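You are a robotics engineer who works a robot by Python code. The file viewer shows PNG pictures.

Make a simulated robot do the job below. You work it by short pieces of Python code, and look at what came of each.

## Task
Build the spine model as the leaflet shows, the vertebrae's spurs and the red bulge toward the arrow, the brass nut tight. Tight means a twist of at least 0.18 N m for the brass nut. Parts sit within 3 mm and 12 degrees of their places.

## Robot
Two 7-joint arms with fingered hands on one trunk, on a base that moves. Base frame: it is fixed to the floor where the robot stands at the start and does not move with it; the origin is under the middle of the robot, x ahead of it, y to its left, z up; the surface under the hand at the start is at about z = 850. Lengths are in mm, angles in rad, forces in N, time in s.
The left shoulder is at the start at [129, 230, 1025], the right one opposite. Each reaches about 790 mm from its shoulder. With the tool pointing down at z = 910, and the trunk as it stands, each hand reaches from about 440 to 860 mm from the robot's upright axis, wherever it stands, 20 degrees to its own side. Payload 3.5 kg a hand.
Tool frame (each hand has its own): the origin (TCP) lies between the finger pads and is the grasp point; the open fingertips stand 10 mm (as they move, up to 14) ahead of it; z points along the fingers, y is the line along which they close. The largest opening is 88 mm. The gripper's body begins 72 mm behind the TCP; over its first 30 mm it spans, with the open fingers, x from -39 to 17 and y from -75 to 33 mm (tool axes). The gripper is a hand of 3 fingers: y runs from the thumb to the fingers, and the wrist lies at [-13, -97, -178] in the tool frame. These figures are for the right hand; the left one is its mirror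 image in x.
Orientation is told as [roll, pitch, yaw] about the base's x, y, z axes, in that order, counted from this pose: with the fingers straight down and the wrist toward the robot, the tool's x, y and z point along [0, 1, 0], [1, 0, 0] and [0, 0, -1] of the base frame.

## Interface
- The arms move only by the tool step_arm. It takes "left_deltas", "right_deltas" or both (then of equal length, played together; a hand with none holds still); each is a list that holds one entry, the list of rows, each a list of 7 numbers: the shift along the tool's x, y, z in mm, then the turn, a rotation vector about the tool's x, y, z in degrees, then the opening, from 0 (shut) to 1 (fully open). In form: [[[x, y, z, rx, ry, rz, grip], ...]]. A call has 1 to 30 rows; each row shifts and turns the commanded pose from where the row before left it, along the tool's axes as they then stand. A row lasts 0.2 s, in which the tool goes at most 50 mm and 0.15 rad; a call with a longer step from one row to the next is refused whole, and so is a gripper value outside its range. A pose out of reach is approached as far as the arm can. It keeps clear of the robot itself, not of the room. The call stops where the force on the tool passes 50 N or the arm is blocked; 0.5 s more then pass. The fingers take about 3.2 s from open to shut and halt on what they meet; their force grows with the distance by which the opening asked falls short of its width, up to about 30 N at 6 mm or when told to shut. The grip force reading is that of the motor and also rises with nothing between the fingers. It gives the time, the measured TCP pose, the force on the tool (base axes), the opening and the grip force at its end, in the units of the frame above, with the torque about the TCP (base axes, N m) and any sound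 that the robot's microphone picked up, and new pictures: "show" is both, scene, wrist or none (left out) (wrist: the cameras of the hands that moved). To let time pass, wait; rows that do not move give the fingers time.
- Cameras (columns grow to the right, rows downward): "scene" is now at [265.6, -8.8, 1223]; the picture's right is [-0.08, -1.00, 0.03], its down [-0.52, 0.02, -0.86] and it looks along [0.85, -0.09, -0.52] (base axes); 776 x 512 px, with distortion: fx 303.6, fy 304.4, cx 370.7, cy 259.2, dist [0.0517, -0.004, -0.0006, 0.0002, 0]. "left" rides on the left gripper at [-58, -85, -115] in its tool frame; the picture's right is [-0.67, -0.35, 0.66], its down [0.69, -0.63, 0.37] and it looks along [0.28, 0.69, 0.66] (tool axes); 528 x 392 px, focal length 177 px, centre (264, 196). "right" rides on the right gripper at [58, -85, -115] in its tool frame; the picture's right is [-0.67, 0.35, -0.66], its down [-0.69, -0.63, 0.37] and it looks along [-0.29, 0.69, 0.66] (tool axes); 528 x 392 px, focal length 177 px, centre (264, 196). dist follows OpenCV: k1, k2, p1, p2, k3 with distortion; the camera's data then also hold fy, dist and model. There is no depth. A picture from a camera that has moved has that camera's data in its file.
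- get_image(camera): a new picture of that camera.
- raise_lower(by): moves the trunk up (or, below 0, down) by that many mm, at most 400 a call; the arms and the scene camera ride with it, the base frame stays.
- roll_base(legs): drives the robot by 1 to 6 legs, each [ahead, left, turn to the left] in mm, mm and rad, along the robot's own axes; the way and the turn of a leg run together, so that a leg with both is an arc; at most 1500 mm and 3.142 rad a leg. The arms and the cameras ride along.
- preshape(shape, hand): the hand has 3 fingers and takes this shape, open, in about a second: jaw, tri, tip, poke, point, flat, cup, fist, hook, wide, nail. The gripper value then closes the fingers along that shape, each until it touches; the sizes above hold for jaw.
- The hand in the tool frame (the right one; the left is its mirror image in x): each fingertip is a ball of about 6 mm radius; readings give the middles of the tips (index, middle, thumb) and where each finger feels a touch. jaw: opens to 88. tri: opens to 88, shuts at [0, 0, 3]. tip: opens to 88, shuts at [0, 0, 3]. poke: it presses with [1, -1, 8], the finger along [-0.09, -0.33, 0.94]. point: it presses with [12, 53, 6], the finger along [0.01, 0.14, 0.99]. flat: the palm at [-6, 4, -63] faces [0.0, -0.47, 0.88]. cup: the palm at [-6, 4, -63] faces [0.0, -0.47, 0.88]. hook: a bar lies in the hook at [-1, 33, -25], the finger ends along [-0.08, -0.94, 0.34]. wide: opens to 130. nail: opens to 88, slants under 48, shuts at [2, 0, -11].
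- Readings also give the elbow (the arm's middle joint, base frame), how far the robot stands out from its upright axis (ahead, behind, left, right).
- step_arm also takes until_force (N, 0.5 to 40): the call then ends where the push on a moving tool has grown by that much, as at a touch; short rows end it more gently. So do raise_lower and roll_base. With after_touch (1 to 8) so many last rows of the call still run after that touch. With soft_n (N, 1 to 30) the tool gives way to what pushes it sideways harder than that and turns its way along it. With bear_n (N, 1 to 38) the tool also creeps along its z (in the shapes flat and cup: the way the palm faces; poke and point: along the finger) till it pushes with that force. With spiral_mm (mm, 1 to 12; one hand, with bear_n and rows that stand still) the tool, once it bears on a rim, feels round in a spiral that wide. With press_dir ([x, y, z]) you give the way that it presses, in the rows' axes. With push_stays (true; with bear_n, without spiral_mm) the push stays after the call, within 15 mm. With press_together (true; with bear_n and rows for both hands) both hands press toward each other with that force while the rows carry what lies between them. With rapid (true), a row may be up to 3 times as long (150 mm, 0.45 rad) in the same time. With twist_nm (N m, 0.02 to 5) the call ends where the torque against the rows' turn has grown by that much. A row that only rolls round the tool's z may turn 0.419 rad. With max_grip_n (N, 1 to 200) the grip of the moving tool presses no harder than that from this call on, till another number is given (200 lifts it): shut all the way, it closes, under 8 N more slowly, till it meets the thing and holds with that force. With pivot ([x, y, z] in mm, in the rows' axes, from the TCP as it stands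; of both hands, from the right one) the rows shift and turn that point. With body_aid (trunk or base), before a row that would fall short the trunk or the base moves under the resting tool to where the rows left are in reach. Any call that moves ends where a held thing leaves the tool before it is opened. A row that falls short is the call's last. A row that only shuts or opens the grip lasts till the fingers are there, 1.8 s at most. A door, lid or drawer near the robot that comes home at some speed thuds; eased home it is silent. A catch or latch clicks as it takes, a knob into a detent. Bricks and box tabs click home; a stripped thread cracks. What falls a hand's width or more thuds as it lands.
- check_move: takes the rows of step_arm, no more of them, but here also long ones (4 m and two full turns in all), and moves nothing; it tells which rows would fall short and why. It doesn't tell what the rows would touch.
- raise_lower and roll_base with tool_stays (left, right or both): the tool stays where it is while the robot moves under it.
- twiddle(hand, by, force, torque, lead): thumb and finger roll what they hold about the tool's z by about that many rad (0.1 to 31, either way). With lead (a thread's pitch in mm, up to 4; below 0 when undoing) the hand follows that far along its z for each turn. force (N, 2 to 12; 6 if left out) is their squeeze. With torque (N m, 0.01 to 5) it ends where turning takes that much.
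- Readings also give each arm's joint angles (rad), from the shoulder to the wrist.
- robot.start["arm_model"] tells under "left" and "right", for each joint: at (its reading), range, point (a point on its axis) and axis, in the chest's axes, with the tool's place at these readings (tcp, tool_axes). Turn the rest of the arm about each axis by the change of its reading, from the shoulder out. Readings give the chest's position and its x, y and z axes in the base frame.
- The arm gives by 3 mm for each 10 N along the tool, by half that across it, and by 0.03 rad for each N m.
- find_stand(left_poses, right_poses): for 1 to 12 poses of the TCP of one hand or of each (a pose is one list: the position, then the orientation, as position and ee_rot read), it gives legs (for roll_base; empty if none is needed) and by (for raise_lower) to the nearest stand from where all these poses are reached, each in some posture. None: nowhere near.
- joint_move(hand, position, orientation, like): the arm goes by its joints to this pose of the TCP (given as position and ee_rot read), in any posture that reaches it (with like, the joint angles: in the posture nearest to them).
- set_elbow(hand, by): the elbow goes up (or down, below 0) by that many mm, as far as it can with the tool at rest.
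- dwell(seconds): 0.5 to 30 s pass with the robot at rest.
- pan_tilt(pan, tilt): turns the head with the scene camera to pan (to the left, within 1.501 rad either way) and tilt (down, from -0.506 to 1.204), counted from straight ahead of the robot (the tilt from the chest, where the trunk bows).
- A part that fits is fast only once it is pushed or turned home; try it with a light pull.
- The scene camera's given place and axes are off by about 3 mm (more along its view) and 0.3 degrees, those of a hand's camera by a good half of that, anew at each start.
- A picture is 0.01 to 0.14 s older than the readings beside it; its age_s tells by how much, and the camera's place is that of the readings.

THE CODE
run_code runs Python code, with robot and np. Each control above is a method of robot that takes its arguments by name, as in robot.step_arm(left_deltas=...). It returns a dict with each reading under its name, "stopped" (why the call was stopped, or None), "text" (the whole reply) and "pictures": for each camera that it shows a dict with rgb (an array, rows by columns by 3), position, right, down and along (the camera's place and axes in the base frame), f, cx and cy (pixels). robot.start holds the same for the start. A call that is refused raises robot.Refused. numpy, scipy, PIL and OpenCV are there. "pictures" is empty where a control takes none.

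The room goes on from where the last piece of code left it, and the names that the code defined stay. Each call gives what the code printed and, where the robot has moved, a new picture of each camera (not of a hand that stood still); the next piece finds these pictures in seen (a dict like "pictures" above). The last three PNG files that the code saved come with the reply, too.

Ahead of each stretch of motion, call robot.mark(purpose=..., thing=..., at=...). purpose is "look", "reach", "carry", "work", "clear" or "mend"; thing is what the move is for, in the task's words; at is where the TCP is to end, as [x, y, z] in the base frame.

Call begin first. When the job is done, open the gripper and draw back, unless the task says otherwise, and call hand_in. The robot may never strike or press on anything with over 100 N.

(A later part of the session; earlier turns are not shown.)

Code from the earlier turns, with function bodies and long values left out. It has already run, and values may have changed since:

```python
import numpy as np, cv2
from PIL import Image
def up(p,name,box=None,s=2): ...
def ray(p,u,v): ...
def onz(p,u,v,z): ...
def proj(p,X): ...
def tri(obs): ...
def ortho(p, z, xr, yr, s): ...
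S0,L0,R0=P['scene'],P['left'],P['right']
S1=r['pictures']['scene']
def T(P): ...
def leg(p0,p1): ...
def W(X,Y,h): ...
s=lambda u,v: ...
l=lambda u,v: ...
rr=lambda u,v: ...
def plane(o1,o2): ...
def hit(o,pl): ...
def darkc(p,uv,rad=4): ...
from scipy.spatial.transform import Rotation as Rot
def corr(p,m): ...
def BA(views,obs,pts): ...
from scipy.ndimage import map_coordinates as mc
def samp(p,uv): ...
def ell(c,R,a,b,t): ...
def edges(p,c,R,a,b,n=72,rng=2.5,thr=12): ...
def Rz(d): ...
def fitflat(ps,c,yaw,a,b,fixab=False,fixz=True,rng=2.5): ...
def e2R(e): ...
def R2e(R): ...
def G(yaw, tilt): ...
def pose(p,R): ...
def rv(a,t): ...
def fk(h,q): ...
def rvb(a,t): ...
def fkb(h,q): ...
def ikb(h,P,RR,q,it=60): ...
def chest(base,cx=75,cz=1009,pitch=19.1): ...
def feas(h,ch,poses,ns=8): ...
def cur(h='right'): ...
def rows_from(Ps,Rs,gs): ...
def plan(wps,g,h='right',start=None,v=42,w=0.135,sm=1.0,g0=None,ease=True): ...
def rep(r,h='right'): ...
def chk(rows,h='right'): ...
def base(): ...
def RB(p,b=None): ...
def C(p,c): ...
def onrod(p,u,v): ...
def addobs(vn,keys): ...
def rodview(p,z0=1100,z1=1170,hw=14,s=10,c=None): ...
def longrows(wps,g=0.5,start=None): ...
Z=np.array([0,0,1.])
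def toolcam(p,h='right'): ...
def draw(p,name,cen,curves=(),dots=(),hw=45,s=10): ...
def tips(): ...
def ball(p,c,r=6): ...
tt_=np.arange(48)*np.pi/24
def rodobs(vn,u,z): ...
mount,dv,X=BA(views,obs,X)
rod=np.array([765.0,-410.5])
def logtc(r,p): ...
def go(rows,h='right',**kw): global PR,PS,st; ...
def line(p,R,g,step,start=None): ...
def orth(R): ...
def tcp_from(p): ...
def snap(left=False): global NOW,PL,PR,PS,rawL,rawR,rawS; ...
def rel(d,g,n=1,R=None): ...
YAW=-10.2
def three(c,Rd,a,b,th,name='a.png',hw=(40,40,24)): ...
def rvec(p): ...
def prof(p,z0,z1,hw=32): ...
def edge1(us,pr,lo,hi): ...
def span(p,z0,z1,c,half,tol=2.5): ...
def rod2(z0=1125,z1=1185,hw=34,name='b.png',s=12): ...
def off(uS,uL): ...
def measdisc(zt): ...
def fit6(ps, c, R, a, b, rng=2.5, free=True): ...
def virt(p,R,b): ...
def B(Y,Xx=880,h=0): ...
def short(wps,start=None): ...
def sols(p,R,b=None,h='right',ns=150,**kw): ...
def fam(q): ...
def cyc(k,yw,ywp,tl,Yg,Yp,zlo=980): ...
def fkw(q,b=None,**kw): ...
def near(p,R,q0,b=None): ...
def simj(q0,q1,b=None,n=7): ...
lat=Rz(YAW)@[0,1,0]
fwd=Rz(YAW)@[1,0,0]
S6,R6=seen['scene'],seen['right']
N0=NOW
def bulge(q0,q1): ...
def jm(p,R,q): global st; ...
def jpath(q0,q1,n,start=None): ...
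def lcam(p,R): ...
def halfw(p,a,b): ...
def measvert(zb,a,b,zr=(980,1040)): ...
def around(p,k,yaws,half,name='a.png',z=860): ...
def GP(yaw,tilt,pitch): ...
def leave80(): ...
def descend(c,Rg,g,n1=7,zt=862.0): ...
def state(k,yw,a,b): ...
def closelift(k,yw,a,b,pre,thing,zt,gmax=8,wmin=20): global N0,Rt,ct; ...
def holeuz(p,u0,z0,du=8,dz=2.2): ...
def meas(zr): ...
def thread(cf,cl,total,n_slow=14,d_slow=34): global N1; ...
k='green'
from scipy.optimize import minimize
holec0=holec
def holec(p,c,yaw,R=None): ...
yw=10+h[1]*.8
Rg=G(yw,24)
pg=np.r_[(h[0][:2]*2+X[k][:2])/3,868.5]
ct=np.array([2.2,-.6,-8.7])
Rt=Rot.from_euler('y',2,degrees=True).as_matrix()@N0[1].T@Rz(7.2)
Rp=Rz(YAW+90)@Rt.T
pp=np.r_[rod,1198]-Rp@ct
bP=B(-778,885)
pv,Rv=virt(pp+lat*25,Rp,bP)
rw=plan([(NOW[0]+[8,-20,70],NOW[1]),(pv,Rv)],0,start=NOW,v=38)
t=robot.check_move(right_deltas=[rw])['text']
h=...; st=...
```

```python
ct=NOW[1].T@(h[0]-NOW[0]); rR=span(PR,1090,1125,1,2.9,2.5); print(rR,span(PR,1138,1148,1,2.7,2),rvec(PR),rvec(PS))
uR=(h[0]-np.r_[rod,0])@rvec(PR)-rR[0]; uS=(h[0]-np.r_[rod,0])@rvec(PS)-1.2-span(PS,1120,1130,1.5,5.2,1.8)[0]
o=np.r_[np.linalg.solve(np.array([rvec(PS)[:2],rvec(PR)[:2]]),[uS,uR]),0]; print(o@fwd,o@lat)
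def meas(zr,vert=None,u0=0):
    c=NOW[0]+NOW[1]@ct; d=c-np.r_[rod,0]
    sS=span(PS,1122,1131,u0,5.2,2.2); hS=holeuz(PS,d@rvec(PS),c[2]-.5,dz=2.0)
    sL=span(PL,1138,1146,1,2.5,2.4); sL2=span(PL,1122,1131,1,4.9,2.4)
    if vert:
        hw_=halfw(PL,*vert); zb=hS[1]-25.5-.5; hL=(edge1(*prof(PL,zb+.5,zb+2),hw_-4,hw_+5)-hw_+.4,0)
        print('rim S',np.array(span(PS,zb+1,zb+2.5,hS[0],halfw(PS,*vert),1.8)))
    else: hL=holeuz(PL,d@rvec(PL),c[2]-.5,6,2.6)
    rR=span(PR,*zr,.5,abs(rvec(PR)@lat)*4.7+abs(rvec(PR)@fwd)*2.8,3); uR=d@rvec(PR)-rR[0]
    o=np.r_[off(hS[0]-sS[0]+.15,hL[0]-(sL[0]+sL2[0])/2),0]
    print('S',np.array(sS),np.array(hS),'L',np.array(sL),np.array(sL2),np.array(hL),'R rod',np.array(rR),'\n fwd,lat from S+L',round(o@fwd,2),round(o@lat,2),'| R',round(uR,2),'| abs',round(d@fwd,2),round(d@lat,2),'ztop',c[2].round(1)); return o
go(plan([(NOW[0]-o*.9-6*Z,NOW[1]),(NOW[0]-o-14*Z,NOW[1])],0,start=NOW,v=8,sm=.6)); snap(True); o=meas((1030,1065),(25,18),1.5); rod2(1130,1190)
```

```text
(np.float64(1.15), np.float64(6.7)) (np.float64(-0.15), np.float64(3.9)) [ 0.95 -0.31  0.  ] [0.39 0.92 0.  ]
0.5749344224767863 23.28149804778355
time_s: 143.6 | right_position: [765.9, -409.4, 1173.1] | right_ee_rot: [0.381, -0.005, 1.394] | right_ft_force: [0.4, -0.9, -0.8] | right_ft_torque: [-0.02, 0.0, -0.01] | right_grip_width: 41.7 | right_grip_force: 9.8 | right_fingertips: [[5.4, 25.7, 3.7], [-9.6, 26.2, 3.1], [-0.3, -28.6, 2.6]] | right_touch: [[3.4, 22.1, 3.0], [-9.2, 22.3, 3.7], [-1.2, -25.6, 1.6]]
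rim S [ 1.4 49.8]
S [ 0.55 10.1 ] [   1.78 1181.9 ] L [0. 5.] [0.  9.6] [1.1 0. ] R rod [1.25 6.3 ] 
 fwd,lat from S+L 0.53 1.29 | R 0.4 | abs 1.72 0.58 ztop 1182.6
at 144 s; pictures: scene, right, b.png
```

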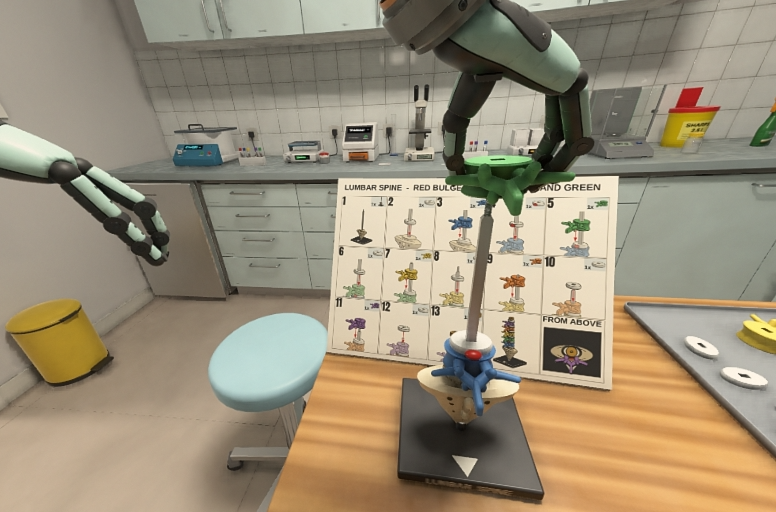

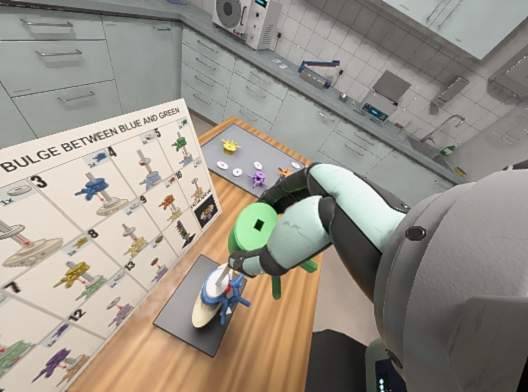

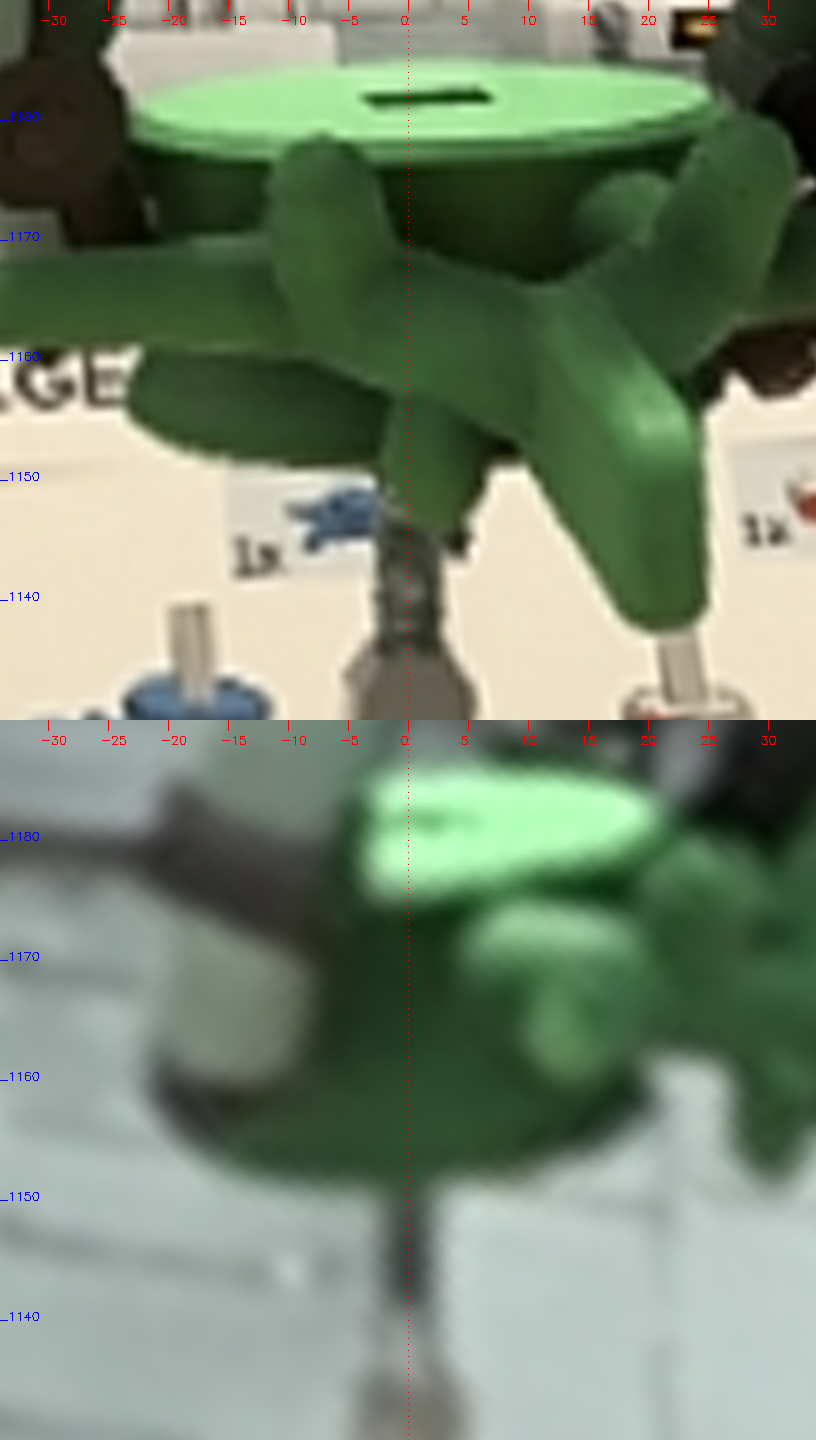

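```python
thread(-.45,-1.1,159.5)
c=NOW[0]+NOW[1]@ct; rod2(int(c[2]-40),int(c[2]+20))
```

```text
time_s: 152.4 | right_position: [764.0, -410.8, 1016.1] | right_ee_rot: [0.383, -0.004, 1.395] | right_ft_force: [0.7, -0.6, 3.9] | right_ft_torque: [-0.01, 0.01, -0.01] | right_grip_width: 40.3 | right_grip_force: 9.0 | right_fingertips: [[5.2, 24.9, 4.1], [-8.5, 25.9, 3.2], [0.3, -28.8, 1.7]] | right_touch: [[4.7, 21.7, 3.3], [-7.9, 22.1, 3.8], [-0.6, -26.8, 2.1]]
[ 764.8  -409.14 1015.99] [  -0.71    0.3  -157.67]
at 152 s; pictures: scene, right, b.png
```

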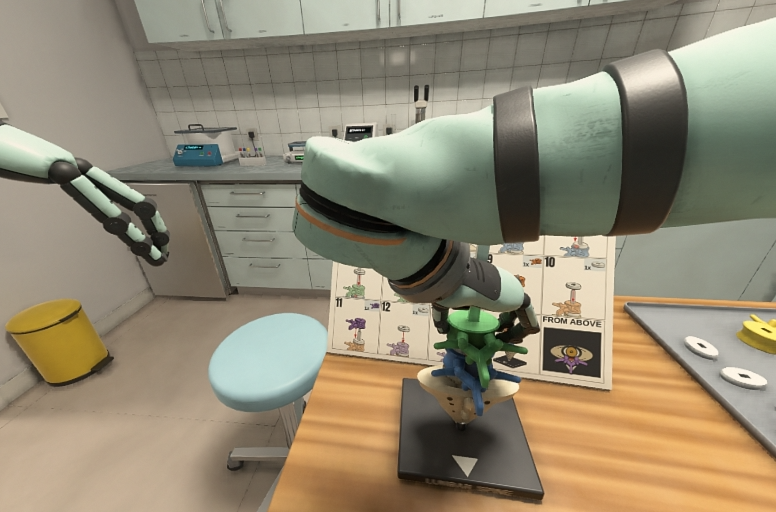

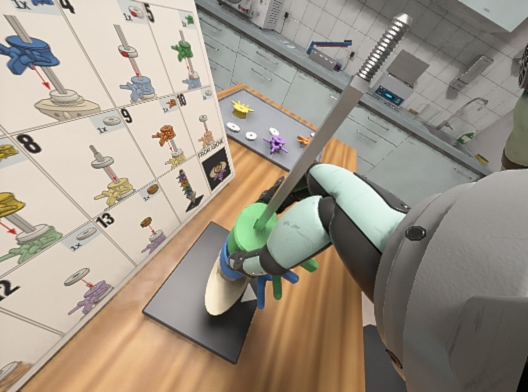

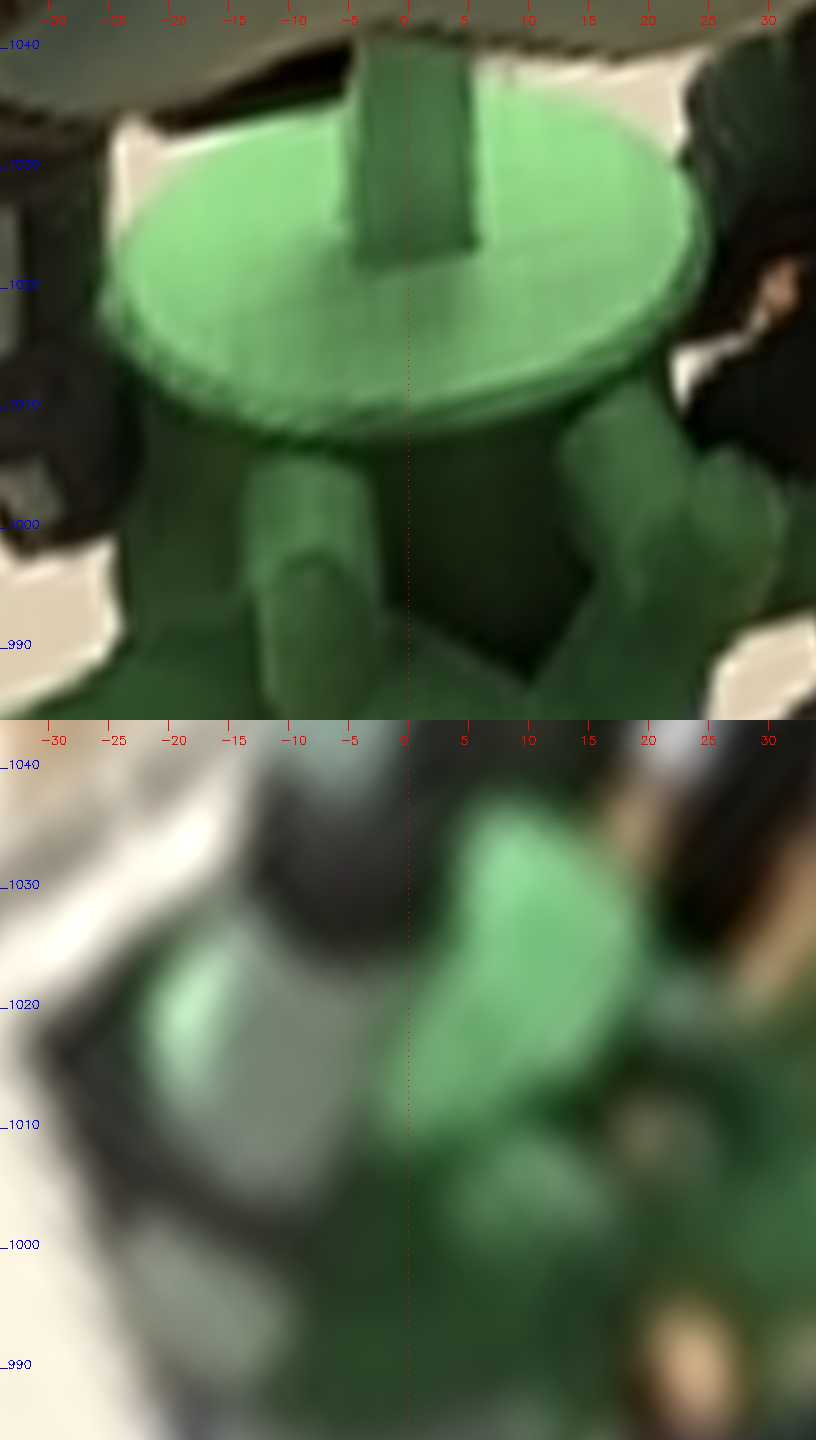

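```python
def nextpart(k,Rg,shape,prev,thing,gopen,zh):
    global st
    ph=np.r_[X[k][:2],zh]
    rw=plan(leave80()+[(ph+35*Z,Rg),(ph,Rg)],1.0,start=NOW,v=38,sm=.6); t=robot.check_move(right_deltas=[rw])['text']; print(t.split('\n')[0])
    if 'short' in t: return False
    robot.mark(purpose="clear",thing=prev,at=list(map(float,NOW[0]+80*fwd+50*Z)))
    go([[0,0,0,0,0,0,gopen]],show='none')
    robot.mark(purpose="reach",thing=thing,at=list(map(float,[*X[k][:2],865])))
    go(rw,show='none'); print(st['right_joint angles'])
    st=robot.preshape(shape=shape,hand='right'); snap(True); return True
k='dC'; Rg=G(74,23)
if nextpart(k,Rg,'tip',"the green vertebra","the white disc over green",.78,910):
    h=holec(PR,X[k],74); f=fitflat([PR],h[0],74,20.7,15); print(NOW[0],R2e(NOW[1]),R2e(Rg),h,f)
    Image.fromarray(around(PR,k,[74],32.5)).save('a.png'); up(rawS,'b.png',(400,270,540,440),6)
```

```text
every row is in reach
time_s: 153.9 | right_position: [766.2, -409.7, 1015.2] | right_ee_rot: [0.381, -0.005, 1.395] | right_ft_force: [-1.1, 0.3, -0.1] | right_mean force: [-0.19, -0.18, 1.19] | right_ft_torque: [0.0, 0.05, 0.03] | right_grip_width: 68.5 | right_grip_force: 0.1 | right_fingertips: [[4.5, 39.8, 2.9], [-9.2, 39.8, 2.9], [0.2, -40.9, 3.4]]
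time_s: 158.6 | right_position: [709.2, -9.2, 908.3] | right_ee_rot: [0.398, -0.001, 1.295] | right_ft_force: [0.7, -0.1, 0.4] | right_ft_torque: [0.01, 0.02, 0.01] | right_grip_width: 85.1 | right_grip_force: 0.2 | right_fingertips: [[4.3, 46.4, 3.4], [-9.6, 50.7, 3.2], [-0.1, -50.4, 0.6]]
[2.176, 1.339, -1.927, 1.531, -2.466, 1.785, -1.255]
[710.23  -8.56 908.28] [0.4 0.  1.3] [0.4  0.   1.29] (array([710.68,  -7.55, 860.51]), np.float64(-0.2), array([10.04,  6.05])) (array([710.66,  -7.38, 860.51,  72.16,  20.5 ,  15.14]), 53, np.float64(0.09963489805102779))
at 160 s; pictures: scene, right, a.png, b.png
```

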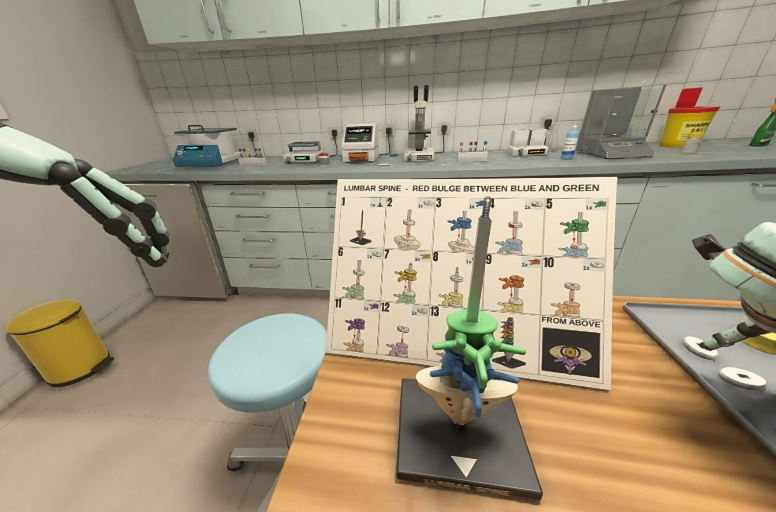

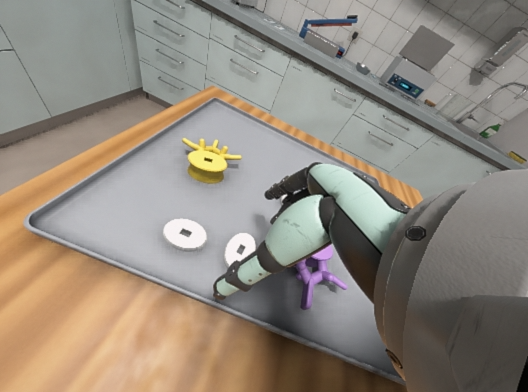

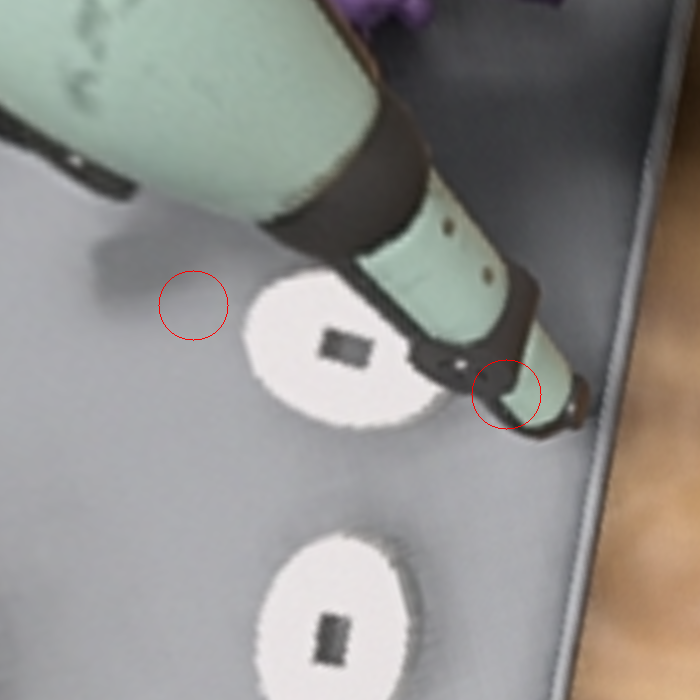

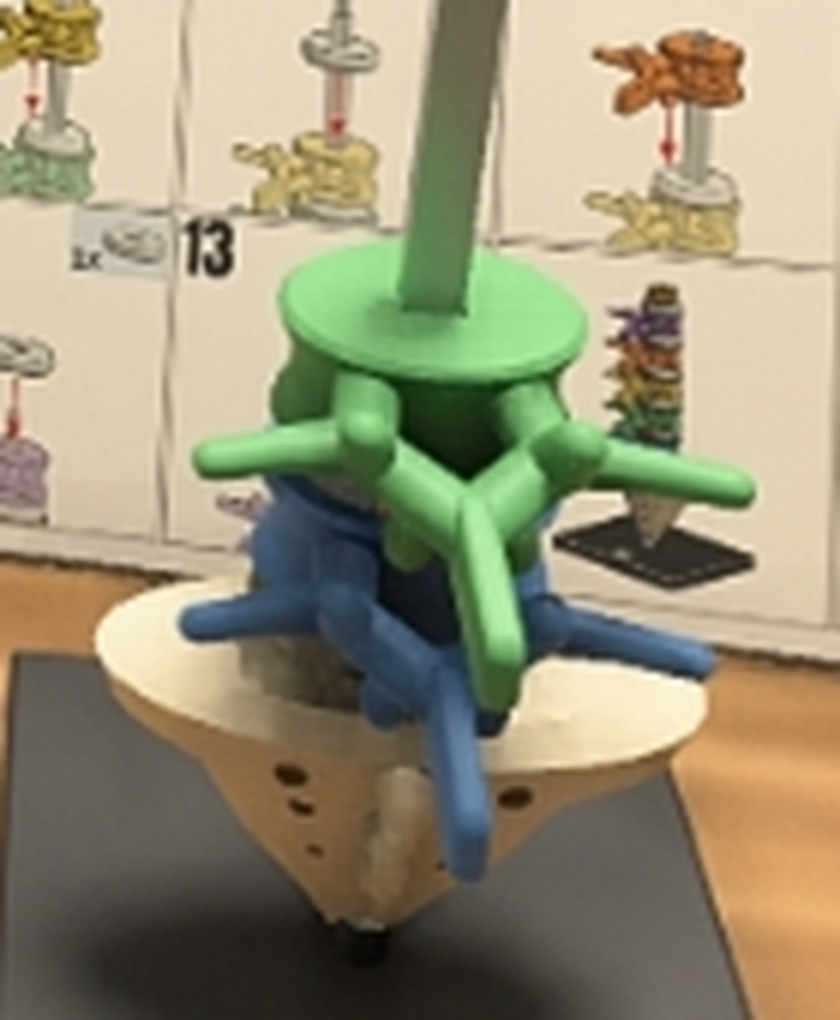

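```python
Rg=G(73.5,23); descend(h[0]+Rg[:,1]*.8,Rg,.58); h,d=state(k,73.5,20.7,15)
```

```text
time_s: 163.0 | right_position: [711.7, -7.0, 864.8] | right_ee_rot: [0.402, 0.004, 1.276] | right_ft_force: [0.2, 0.1, 1.8] | right_ft_torque: [-0.04, 0.02, 0.01] | right_grip_width: 51.9 | right_grip_force: 0.1 | right_fingertips: [[0.4, 30.8, 2.9], [-8.5, -3.3, -39.9], [-0.4, -31.8, 2.6]] | right_touch: [-, -, [-5.7, -35.0, 9.0]] | stopped in row 14 (right hand): the force on the tool changed by as much as was asked; the commanded pose now lies on the row's line, as far along as the tool got
[711.02  -7.57 864.07] (array([709.86,  -8.03, 860.51]), np.float64(-0.3), array([10.13,  6.02])) hole from pinch: along -0.77 across -0.12 world [-0.11 -0.77 -0.99]
at 163 s; pictures: scene, right, a.png
```

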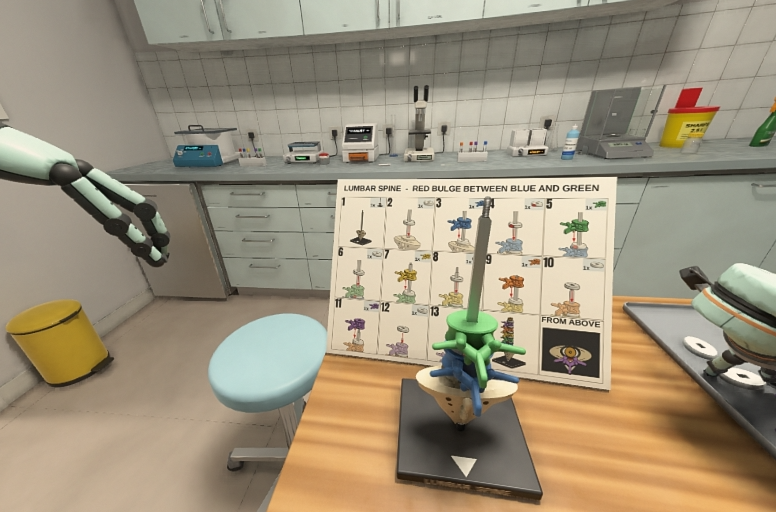

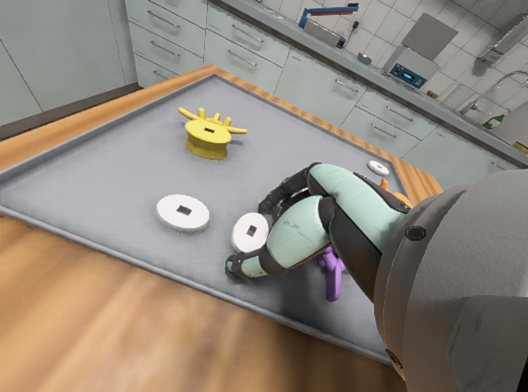

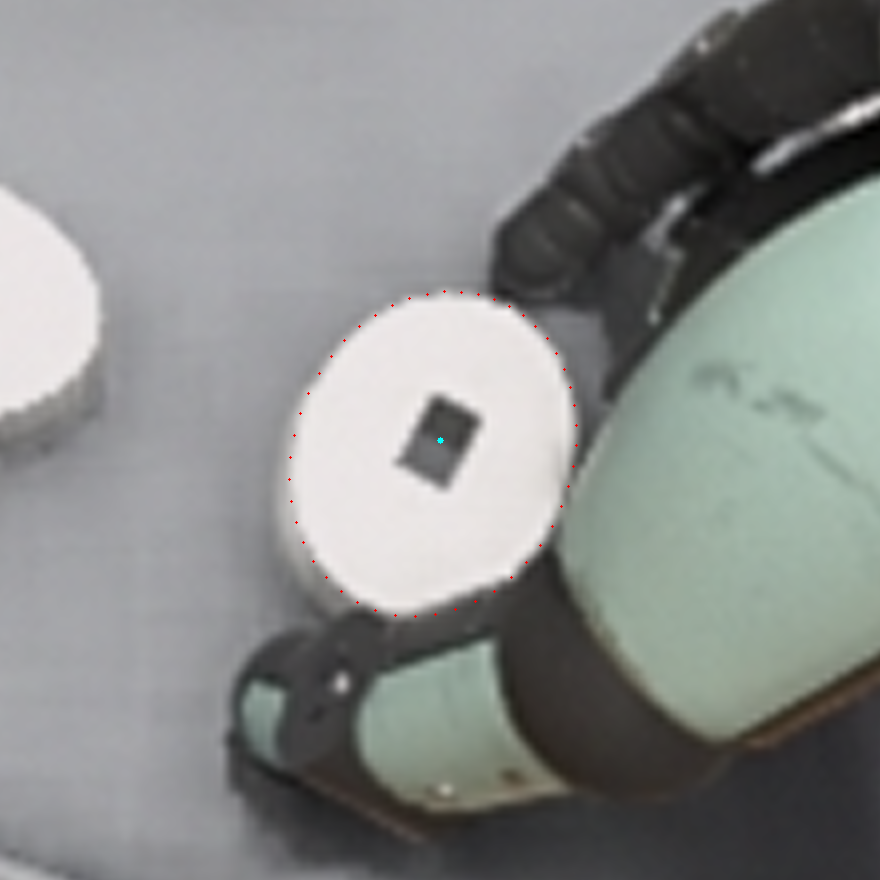

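```python
closelift(k,73.3,20.7,15,rel([0,0,.3],0),"the white disc over green",1038)
def tohover(ztop=1173,flip=0):
    global Rp,ct
    c=NOW[0]+NOW[1]@ct; h=holec(PR,c,0,NOW[1]@Rt); c2=NOW[1].T@(h[0]-NOW[0])
    if np.linalg.norm(c2-ct)>2.5 or abs(h[1])>5 or st['right_grip_force']<2.5: print('hold changed',c2,h); return False
    ct=c2; Rp=Rz(YAW+90+flip-h[1]*.7)@Rt.T; pp=np.r_[rod,ztop]+.8*fwd-Rp@ct
    rw=plan([(NOW[0]+[15 if NOW[0][0]<800 else -5,-5,70],NOW[1]),(pp+lat*75+14*Z,Rp),(pp,Rp)],0,start=NOW,v=38); t=robot.check_move(right_deltas=[rw])['text']; print(t.split('\n')[0])
    if 'short' in t: return False
    go(rw); snap(True); c=NOW[0]+NOW[1]@ct; h=holec(PR,c,YAW+90); ct=NOW[1].T@(h[0]-NOW[0]); print(NOW[0],R2e(NOW[1]),'hole',h,ct); return True
if NOW[0][2]>875 and tohover(): o=meas((1050,1075)); rod2(1130,1190)
```

```text
time_s: 165.0 | right_position: [711.6, -7.1, 864.6] | right_ee_rot: [0.402, 0.002, 1.276] | right_ft_force: [0.5, 0.6, 1.2] | right_mean force: [0.04, -0.45, 0.82] | right_ft_torque: [-0.02, 0.03, -0.02] | right_grip_width: 37.8 | right_grip_force: 7.8 | right_fingertips: [[0.6, 21.8, 2.9], [-8.2, -2.6, -47.8], [-0.2, -26.5, 2.1]] | right_touch: [[-0.9, 20.7, 3.6], -, [-1.4, -23.8, 1.9]]
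[710.87  -7.65 864.05] (array([710.77,  -8.57, 860.51]), np.float64(0.7), array([10.09,  6.08])) [-1.55 -0.9   3.19]
time_s: 166.2 | right_position: [711.5, -8.0, 883.7] | right_ee_rot: [0.402, 0.002, 1.276] | right_ft_force: [0.3, -0.1, -0.4] | right_ft_torque: [0.0, 0.02, 0.02] | right_grip_width: 37.7 | right_grip_force: 8.1 | right_fingertips: [[0.6, 21.8, 2.9], [-8.3, -2.0, -48.8], [-0.2, -26.5, 2.1]] | right_touch: [[-1.5, 20.1, 2.7], -, [-1.4, -23.1, 1.7]]
[713.08  -8.54 881.57] (array([712.79,  -9.62, 878.03]), np.float64(0.3), array([9.98, 6.01])) [-1.43 -1.11  3.24]
every row is in reach
time_s: 170.1 | right_position: [764.9, -409.9, 1178.4] | right_ee_rot: [0.406, 0.001, 1.39] | right_ft_force: [0.0, -0.1, -0.2] | right_ft_torque: [0.01, 0.01, 0.03] | right_grip_width: 36.9 | right_grip_force: 7.5 | right_fingertips: [[0.6, 21.8, 2.9], [-8.3, -2.0, -48.8], [2.2, -27.8, 2.7]] | right_touch: [[-1.2, 19.7, 3.2], -, [1.0, -23.3, 2.1]]
[ 764.27 -410.42 1176.69] [0.4  0.   1.39] hole (array([ 763.43, -411.18, 1173.15]), np.float64(-2.7), array([10.03,  5.89])) [-0.76 -0.9   3.52]
S [ 0.1 10.4] [  -0.04 1174.2 ] L [1.05 0.5 ] [-1.4  9.8] [  -2.8 1173.8] R rod [1.3 6.6] 
 fwd,lat from S+L -3.46 0.8 | R -2.64 | abs -1.43 -0.95 ztop 1173.1
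at 170 s; pictures: scene, right, a.png, b.png
```

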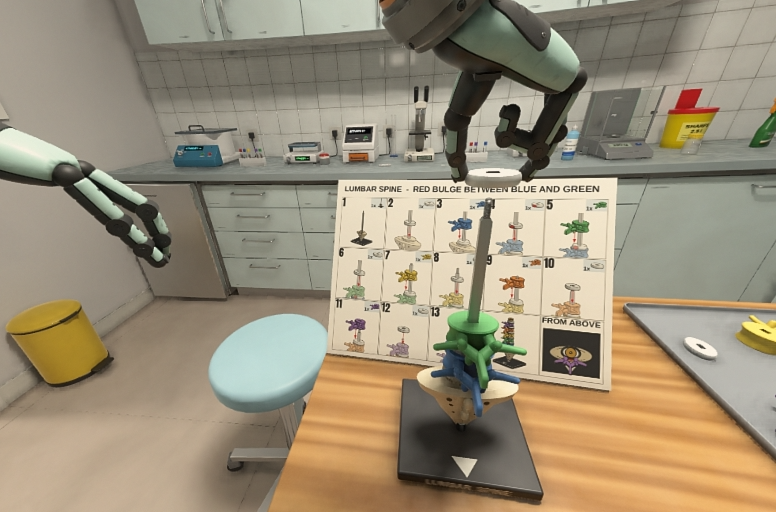

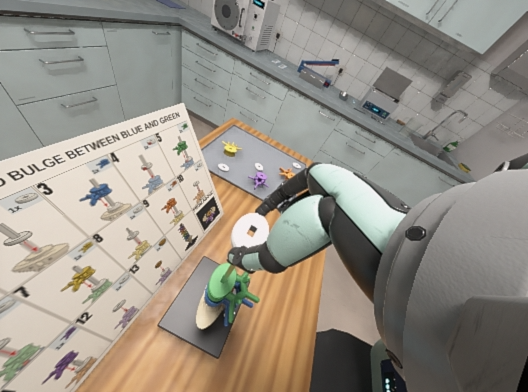

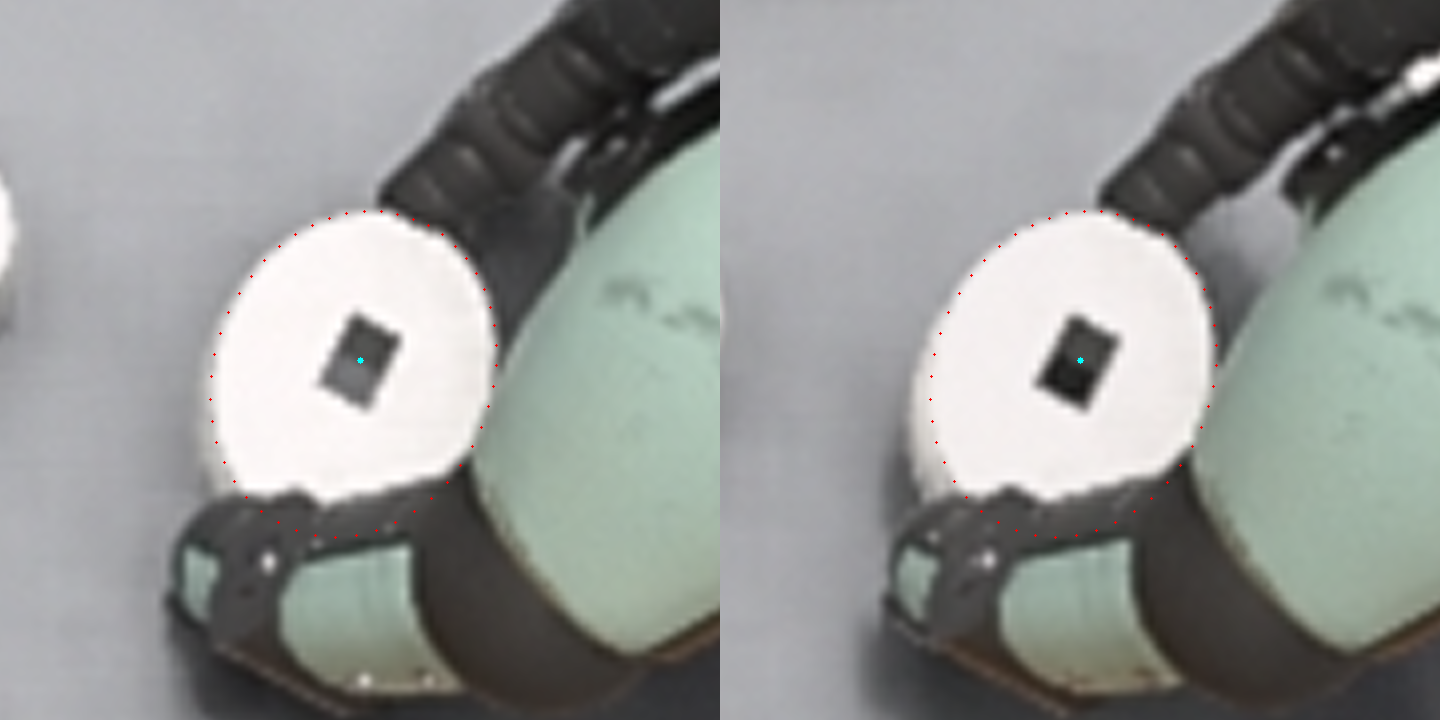

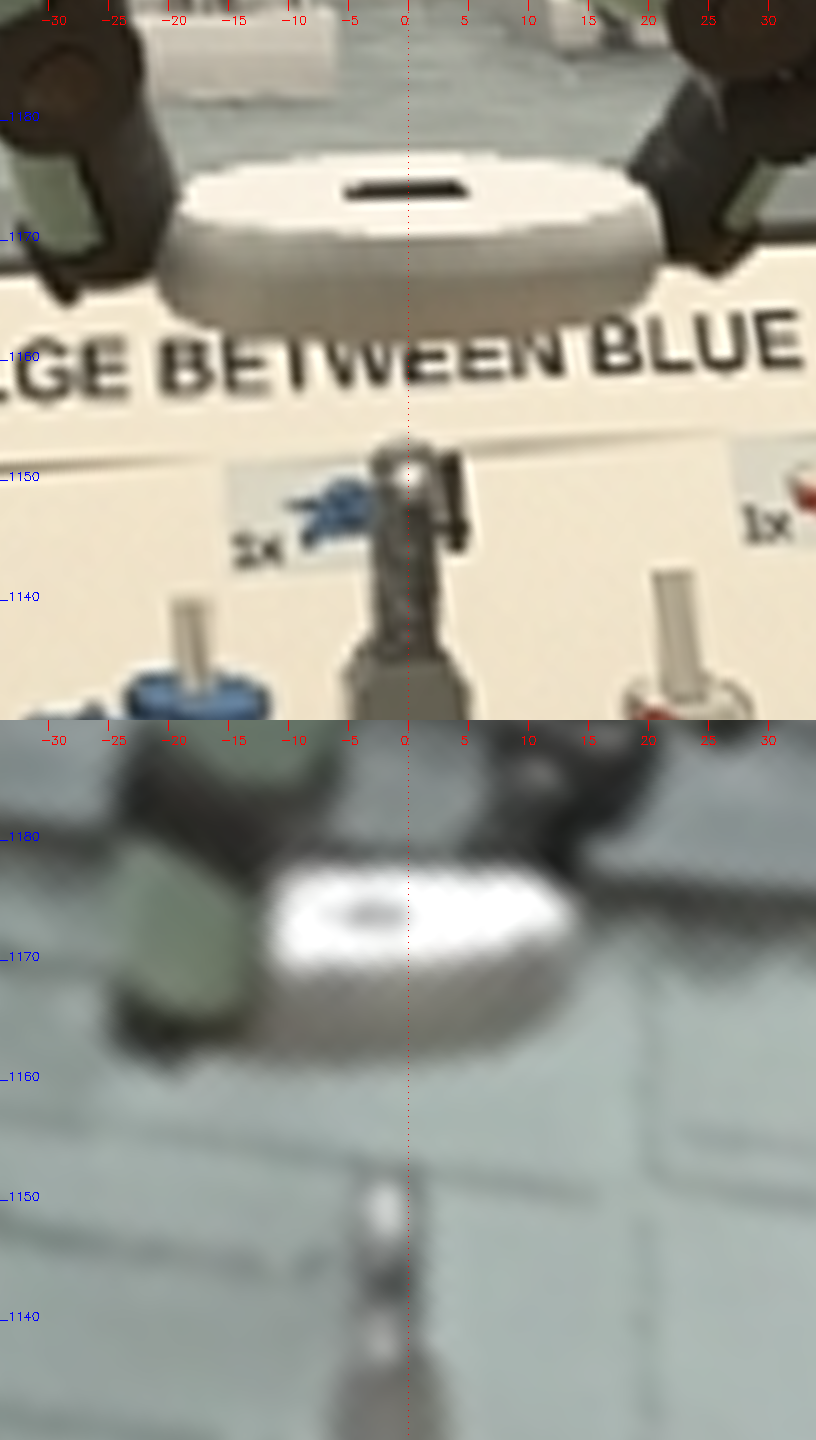

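```python
def closein(cf,cl,dz,dyaw=0,dR=None):
    R=(Rz(dyaw) if dR is None else dR@Rz(dyaw))@NOW[1]; c=NOW[0]+NOW[1]@ct+cf*fwd+cl*lat-dz*Z
    go(plan([(c-R@ct,R)],0,start=NOW,v=4.5,ease=False)); snap(True)
def meas(zr,vert=None,u0=0):
    global ct
    c=NOW[0]+NOW[1]@ct; h=holec(PR,c,YAW+90); c=h[0]; d=c-np.r_[rod,0]
    sS=span(PS,1124,1131,u0,5.2,2.2); hS=holeuz(PS,d@rvec(PS),c[2]-.5,dz=2.0)
    sL2=span(PL,1122,1131,0,4.9,3); sL=span(PL,1138,1146,sL2[0],2.5,1.)
    if vert:
        hw_=halfw(PL,*vert); zb=hS[1]-26.5; hL=(edge1(*prof(PL,zb+.5,zb+2.5),hw_-4+sL2[0],hw_+4+sL2[0])-hw_+.4,0)
        print('rim S',np.array(span(PS,zb+1,zb+2.5,hS[0],halfw(PS,*vert),1.8)))
    else: hL=holeuz(PL,d@rvec(PL)+sL2[0]-.7,c[2],6,2.6)
    rR=span(PR,*zr,.5,abs(rvec(PR)@lat)*4.7+abs(rvec(PR)@fwd)*2.8,3); uR=d@rvec(PR)-rR[0]
    o=np.r_[off(hS[0]-sS[0]+.2,hL[0]-(sL[0]+2*sL2[0])/3),0]
    print('S',np.array(sS),np.array(hS),'L',np.array(sL),np.array(sL2),np.array(hL),'R rod',np.array(rR),'\n fwd,lat from S+L',round(o@fwd,2),round(o@lat,2),'| R',round(uR,2),'| abs',round(d@fwd,2),round(d@lat,2),'ztop',c[2].round(1),'yaw err',h[1]); return o
closein(2.0,-.4,9.5,2.4); o=meas((1050,1075)); rod2(1130,1190)
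```

```text
time_s: 171.8 | right_position: [767.8, -409.9, 1168.2] | right_ee_rot: [0.404, -0.004, 1.428] | right_ft_force: [-0.5, 0.2, -0.2] | right_ft_torque: [0.0, 0.04, 0.01] | right_grip_width: 37.5 | right_grip_force: 8.0 | right_fingertips: [[0.6, 21.8, 2.9], [-8.3, -2.0, -48.8], [0.8, -27.0, 1.9]] | right_touch: [[-0.3, 19.6, 2.7], -, [0.2, -22.5, 1.5]]
S [ 0.55 10.3 ] [   1.8 1163.2] L [-0.95  5.7 ] [-1.   9.4] [  -8.8 1167.8] R rod [1.2 6. ] 
 fwd,lat from S+L -11.23 4.06 | R 1.18 | abs 2.39 2.08 ztop 1165.3 yaw err 1.9
at 172 s; pictures: scene, right, b.png
```

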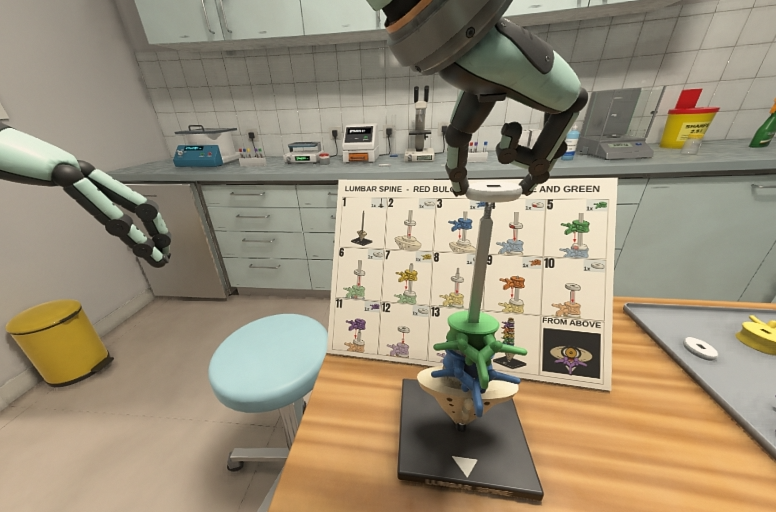

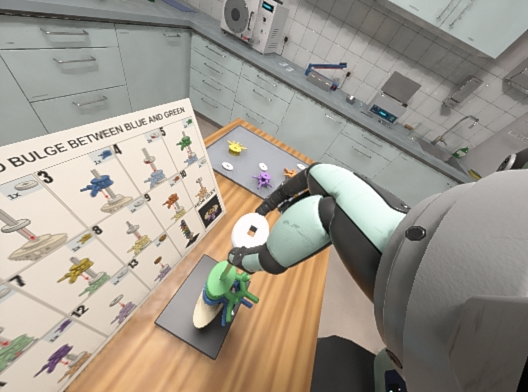

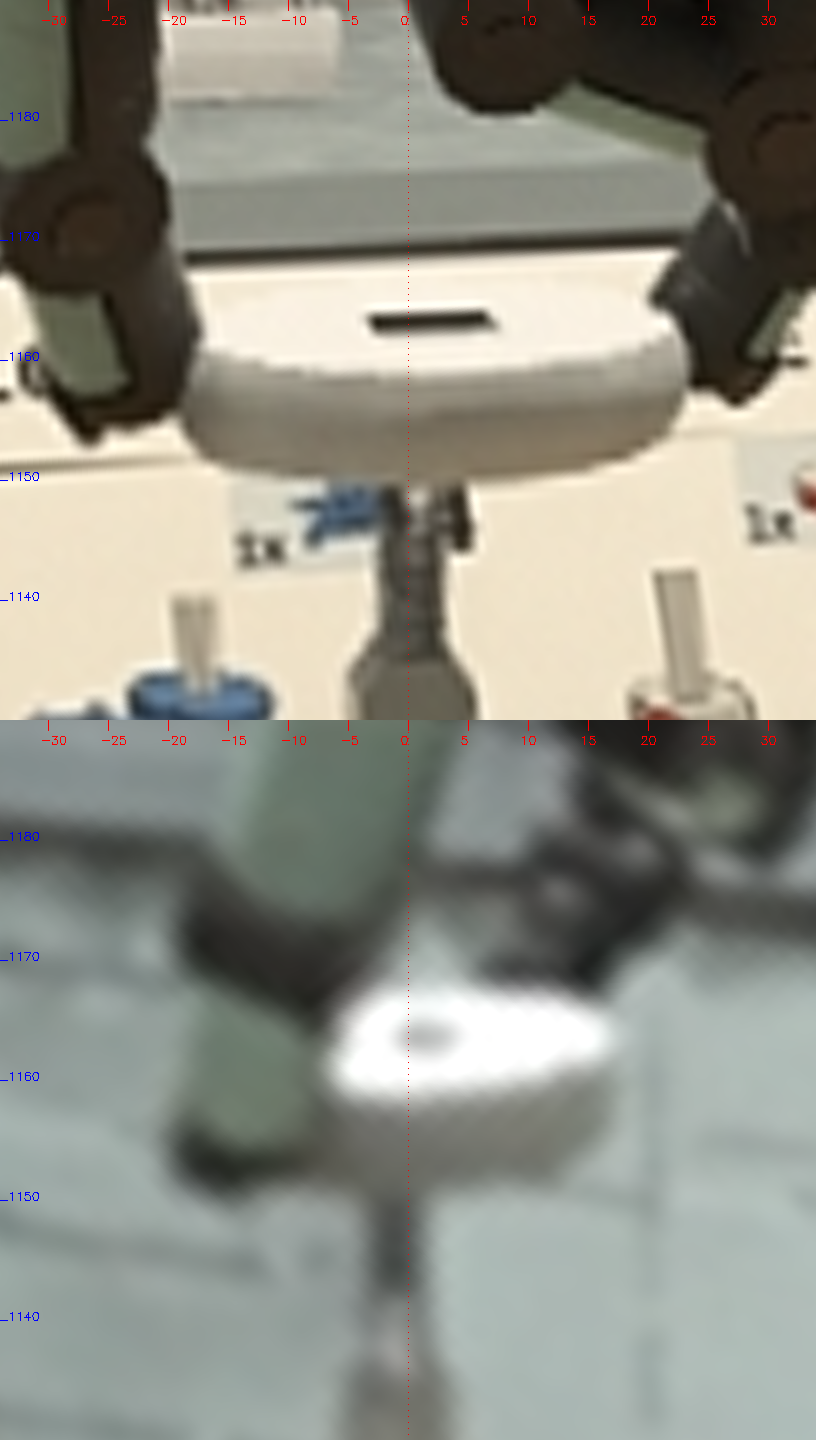

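```python
def meas(zr,vert=None,u0=0):
    c=NOW[0]+NOW[1]@ct; h=holec(PR,c,YAW+90); c=h[0]; d=c-np.r_[rod,0]
    sS=span(PS,1124,1131,u0,5.2,2.2); hS=holeuz(PS,d@rvec(PS),c[2]-.5,dz=2.0)
    sL2=span(PL,1122,1131,0,4.9,3); sL=span(PL,1138,1146,sL2[0],2.5,1.)
    if vert:
        hw_=halfw(PL,*vert); zb=hS[1]-26.5; hL=(edge1(*prof(PL,zb+.5,zb+2.5),hw_-4+sL2[0],hw_+4+sL2[0])-hw_+.4,0)
        print('rim S',np.array(span(PS,zb+1,zb+2.5,hS[0],halfw(PS,*vert),1.8)))
    else:
        u_=d@rvec(PL)+sL2[0]-.7; Zs,U=np.meshgrid(np.arange(hS[1]-9,hS[1]+9,.2),np.arange(u_-3,u_+3,.2),indexing='ij')
        g=samp(PL,proj(PL,np.r_[rod,0]+U[...,None]*rvec(PL)+Zs[...,None]*Z)).mean(-1); sc=(np.minimum(g[:-26],g[26:])-g[13:-13])*(g[13:-13]>150)
        i,j=np.unravel_index(sc.argmax(),sc.shape); hL=holeuz(PL,U[i+13,j],Zs[i+13,j],4.5,2.0)
    rR=span(PR,*zr,.5,abs(rvec(PR)@lat)*4.7+abs(rvec(PR)@fwd)*2.8,3); uR=d@rvec(PR)-rR[0]
    o=np.r_[off(hS[0]-sS[0]+.2,hL[0]-(sL[0]+2*sL2[0])/3),0]
    print('S',np.array(sS),np.array(hS),'L',np.array(sL),np.array(sL2),np.array(hL),'R rod',np.array(rR),'\n fwd,lat from S+L',round(o@fwd,2),round(o@lat,2),'| R',round(uR,2),'| abs',round(d@fwd,2),round(d@lat,2),'ztop',c[2].round(1),'yaw err',h[1]); return o
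o=meas((1050,1075))
closein(-1.8,-1.0,0,-1.0); o=meas((1050,1075)); rod2(1130,1190)
```

```text
S [ 0.55 10.3 ] [   1.8 1163.2] L [-0.95  5.7 ] [-1.   9.4] [   1.38 1163.6 ] R rod [1.2 6. ] 
 fwd,lat from S+L 2.15 0.99 | R 1.18 | abs 2.39 2.08 ztop 1165.3 yaw err 1.9
time_s: 172.4 | right_position: [766.2, -409.6, 1167.2] | right_ee_rot: [0.404, -0.003, 1.419] | right_ft_force: [0.2, -0.2, 0.8] | right_ft_torque: [0.0, 0.01, -0.03] | right_grip_width: 38.0 | right_grip_force: 8.2 | right_fingertips: [[0.6, 21.8, 2.9], [-8.3, -2.0, -48.8], [0.3, -27.0, 2.1]] | right_touch: [[-0.8, 20.8, 3.1], -, [-0.5, -22.7, 2.1]]
S [ 0.2 10.4] [  -0.34 1162.3 ] L [-1.45  5.7 ] [-1.35  9.5 ] [  -0.39 1162.6 ] R rod [1.4 6.2] 
 fwd,lat from S+L 1.53 -0.7 | R 0.09 | abs 1.52 0.76 ztop 1163.6 yaw err 2.3
at 172 s; pictures: scene, b.png
```

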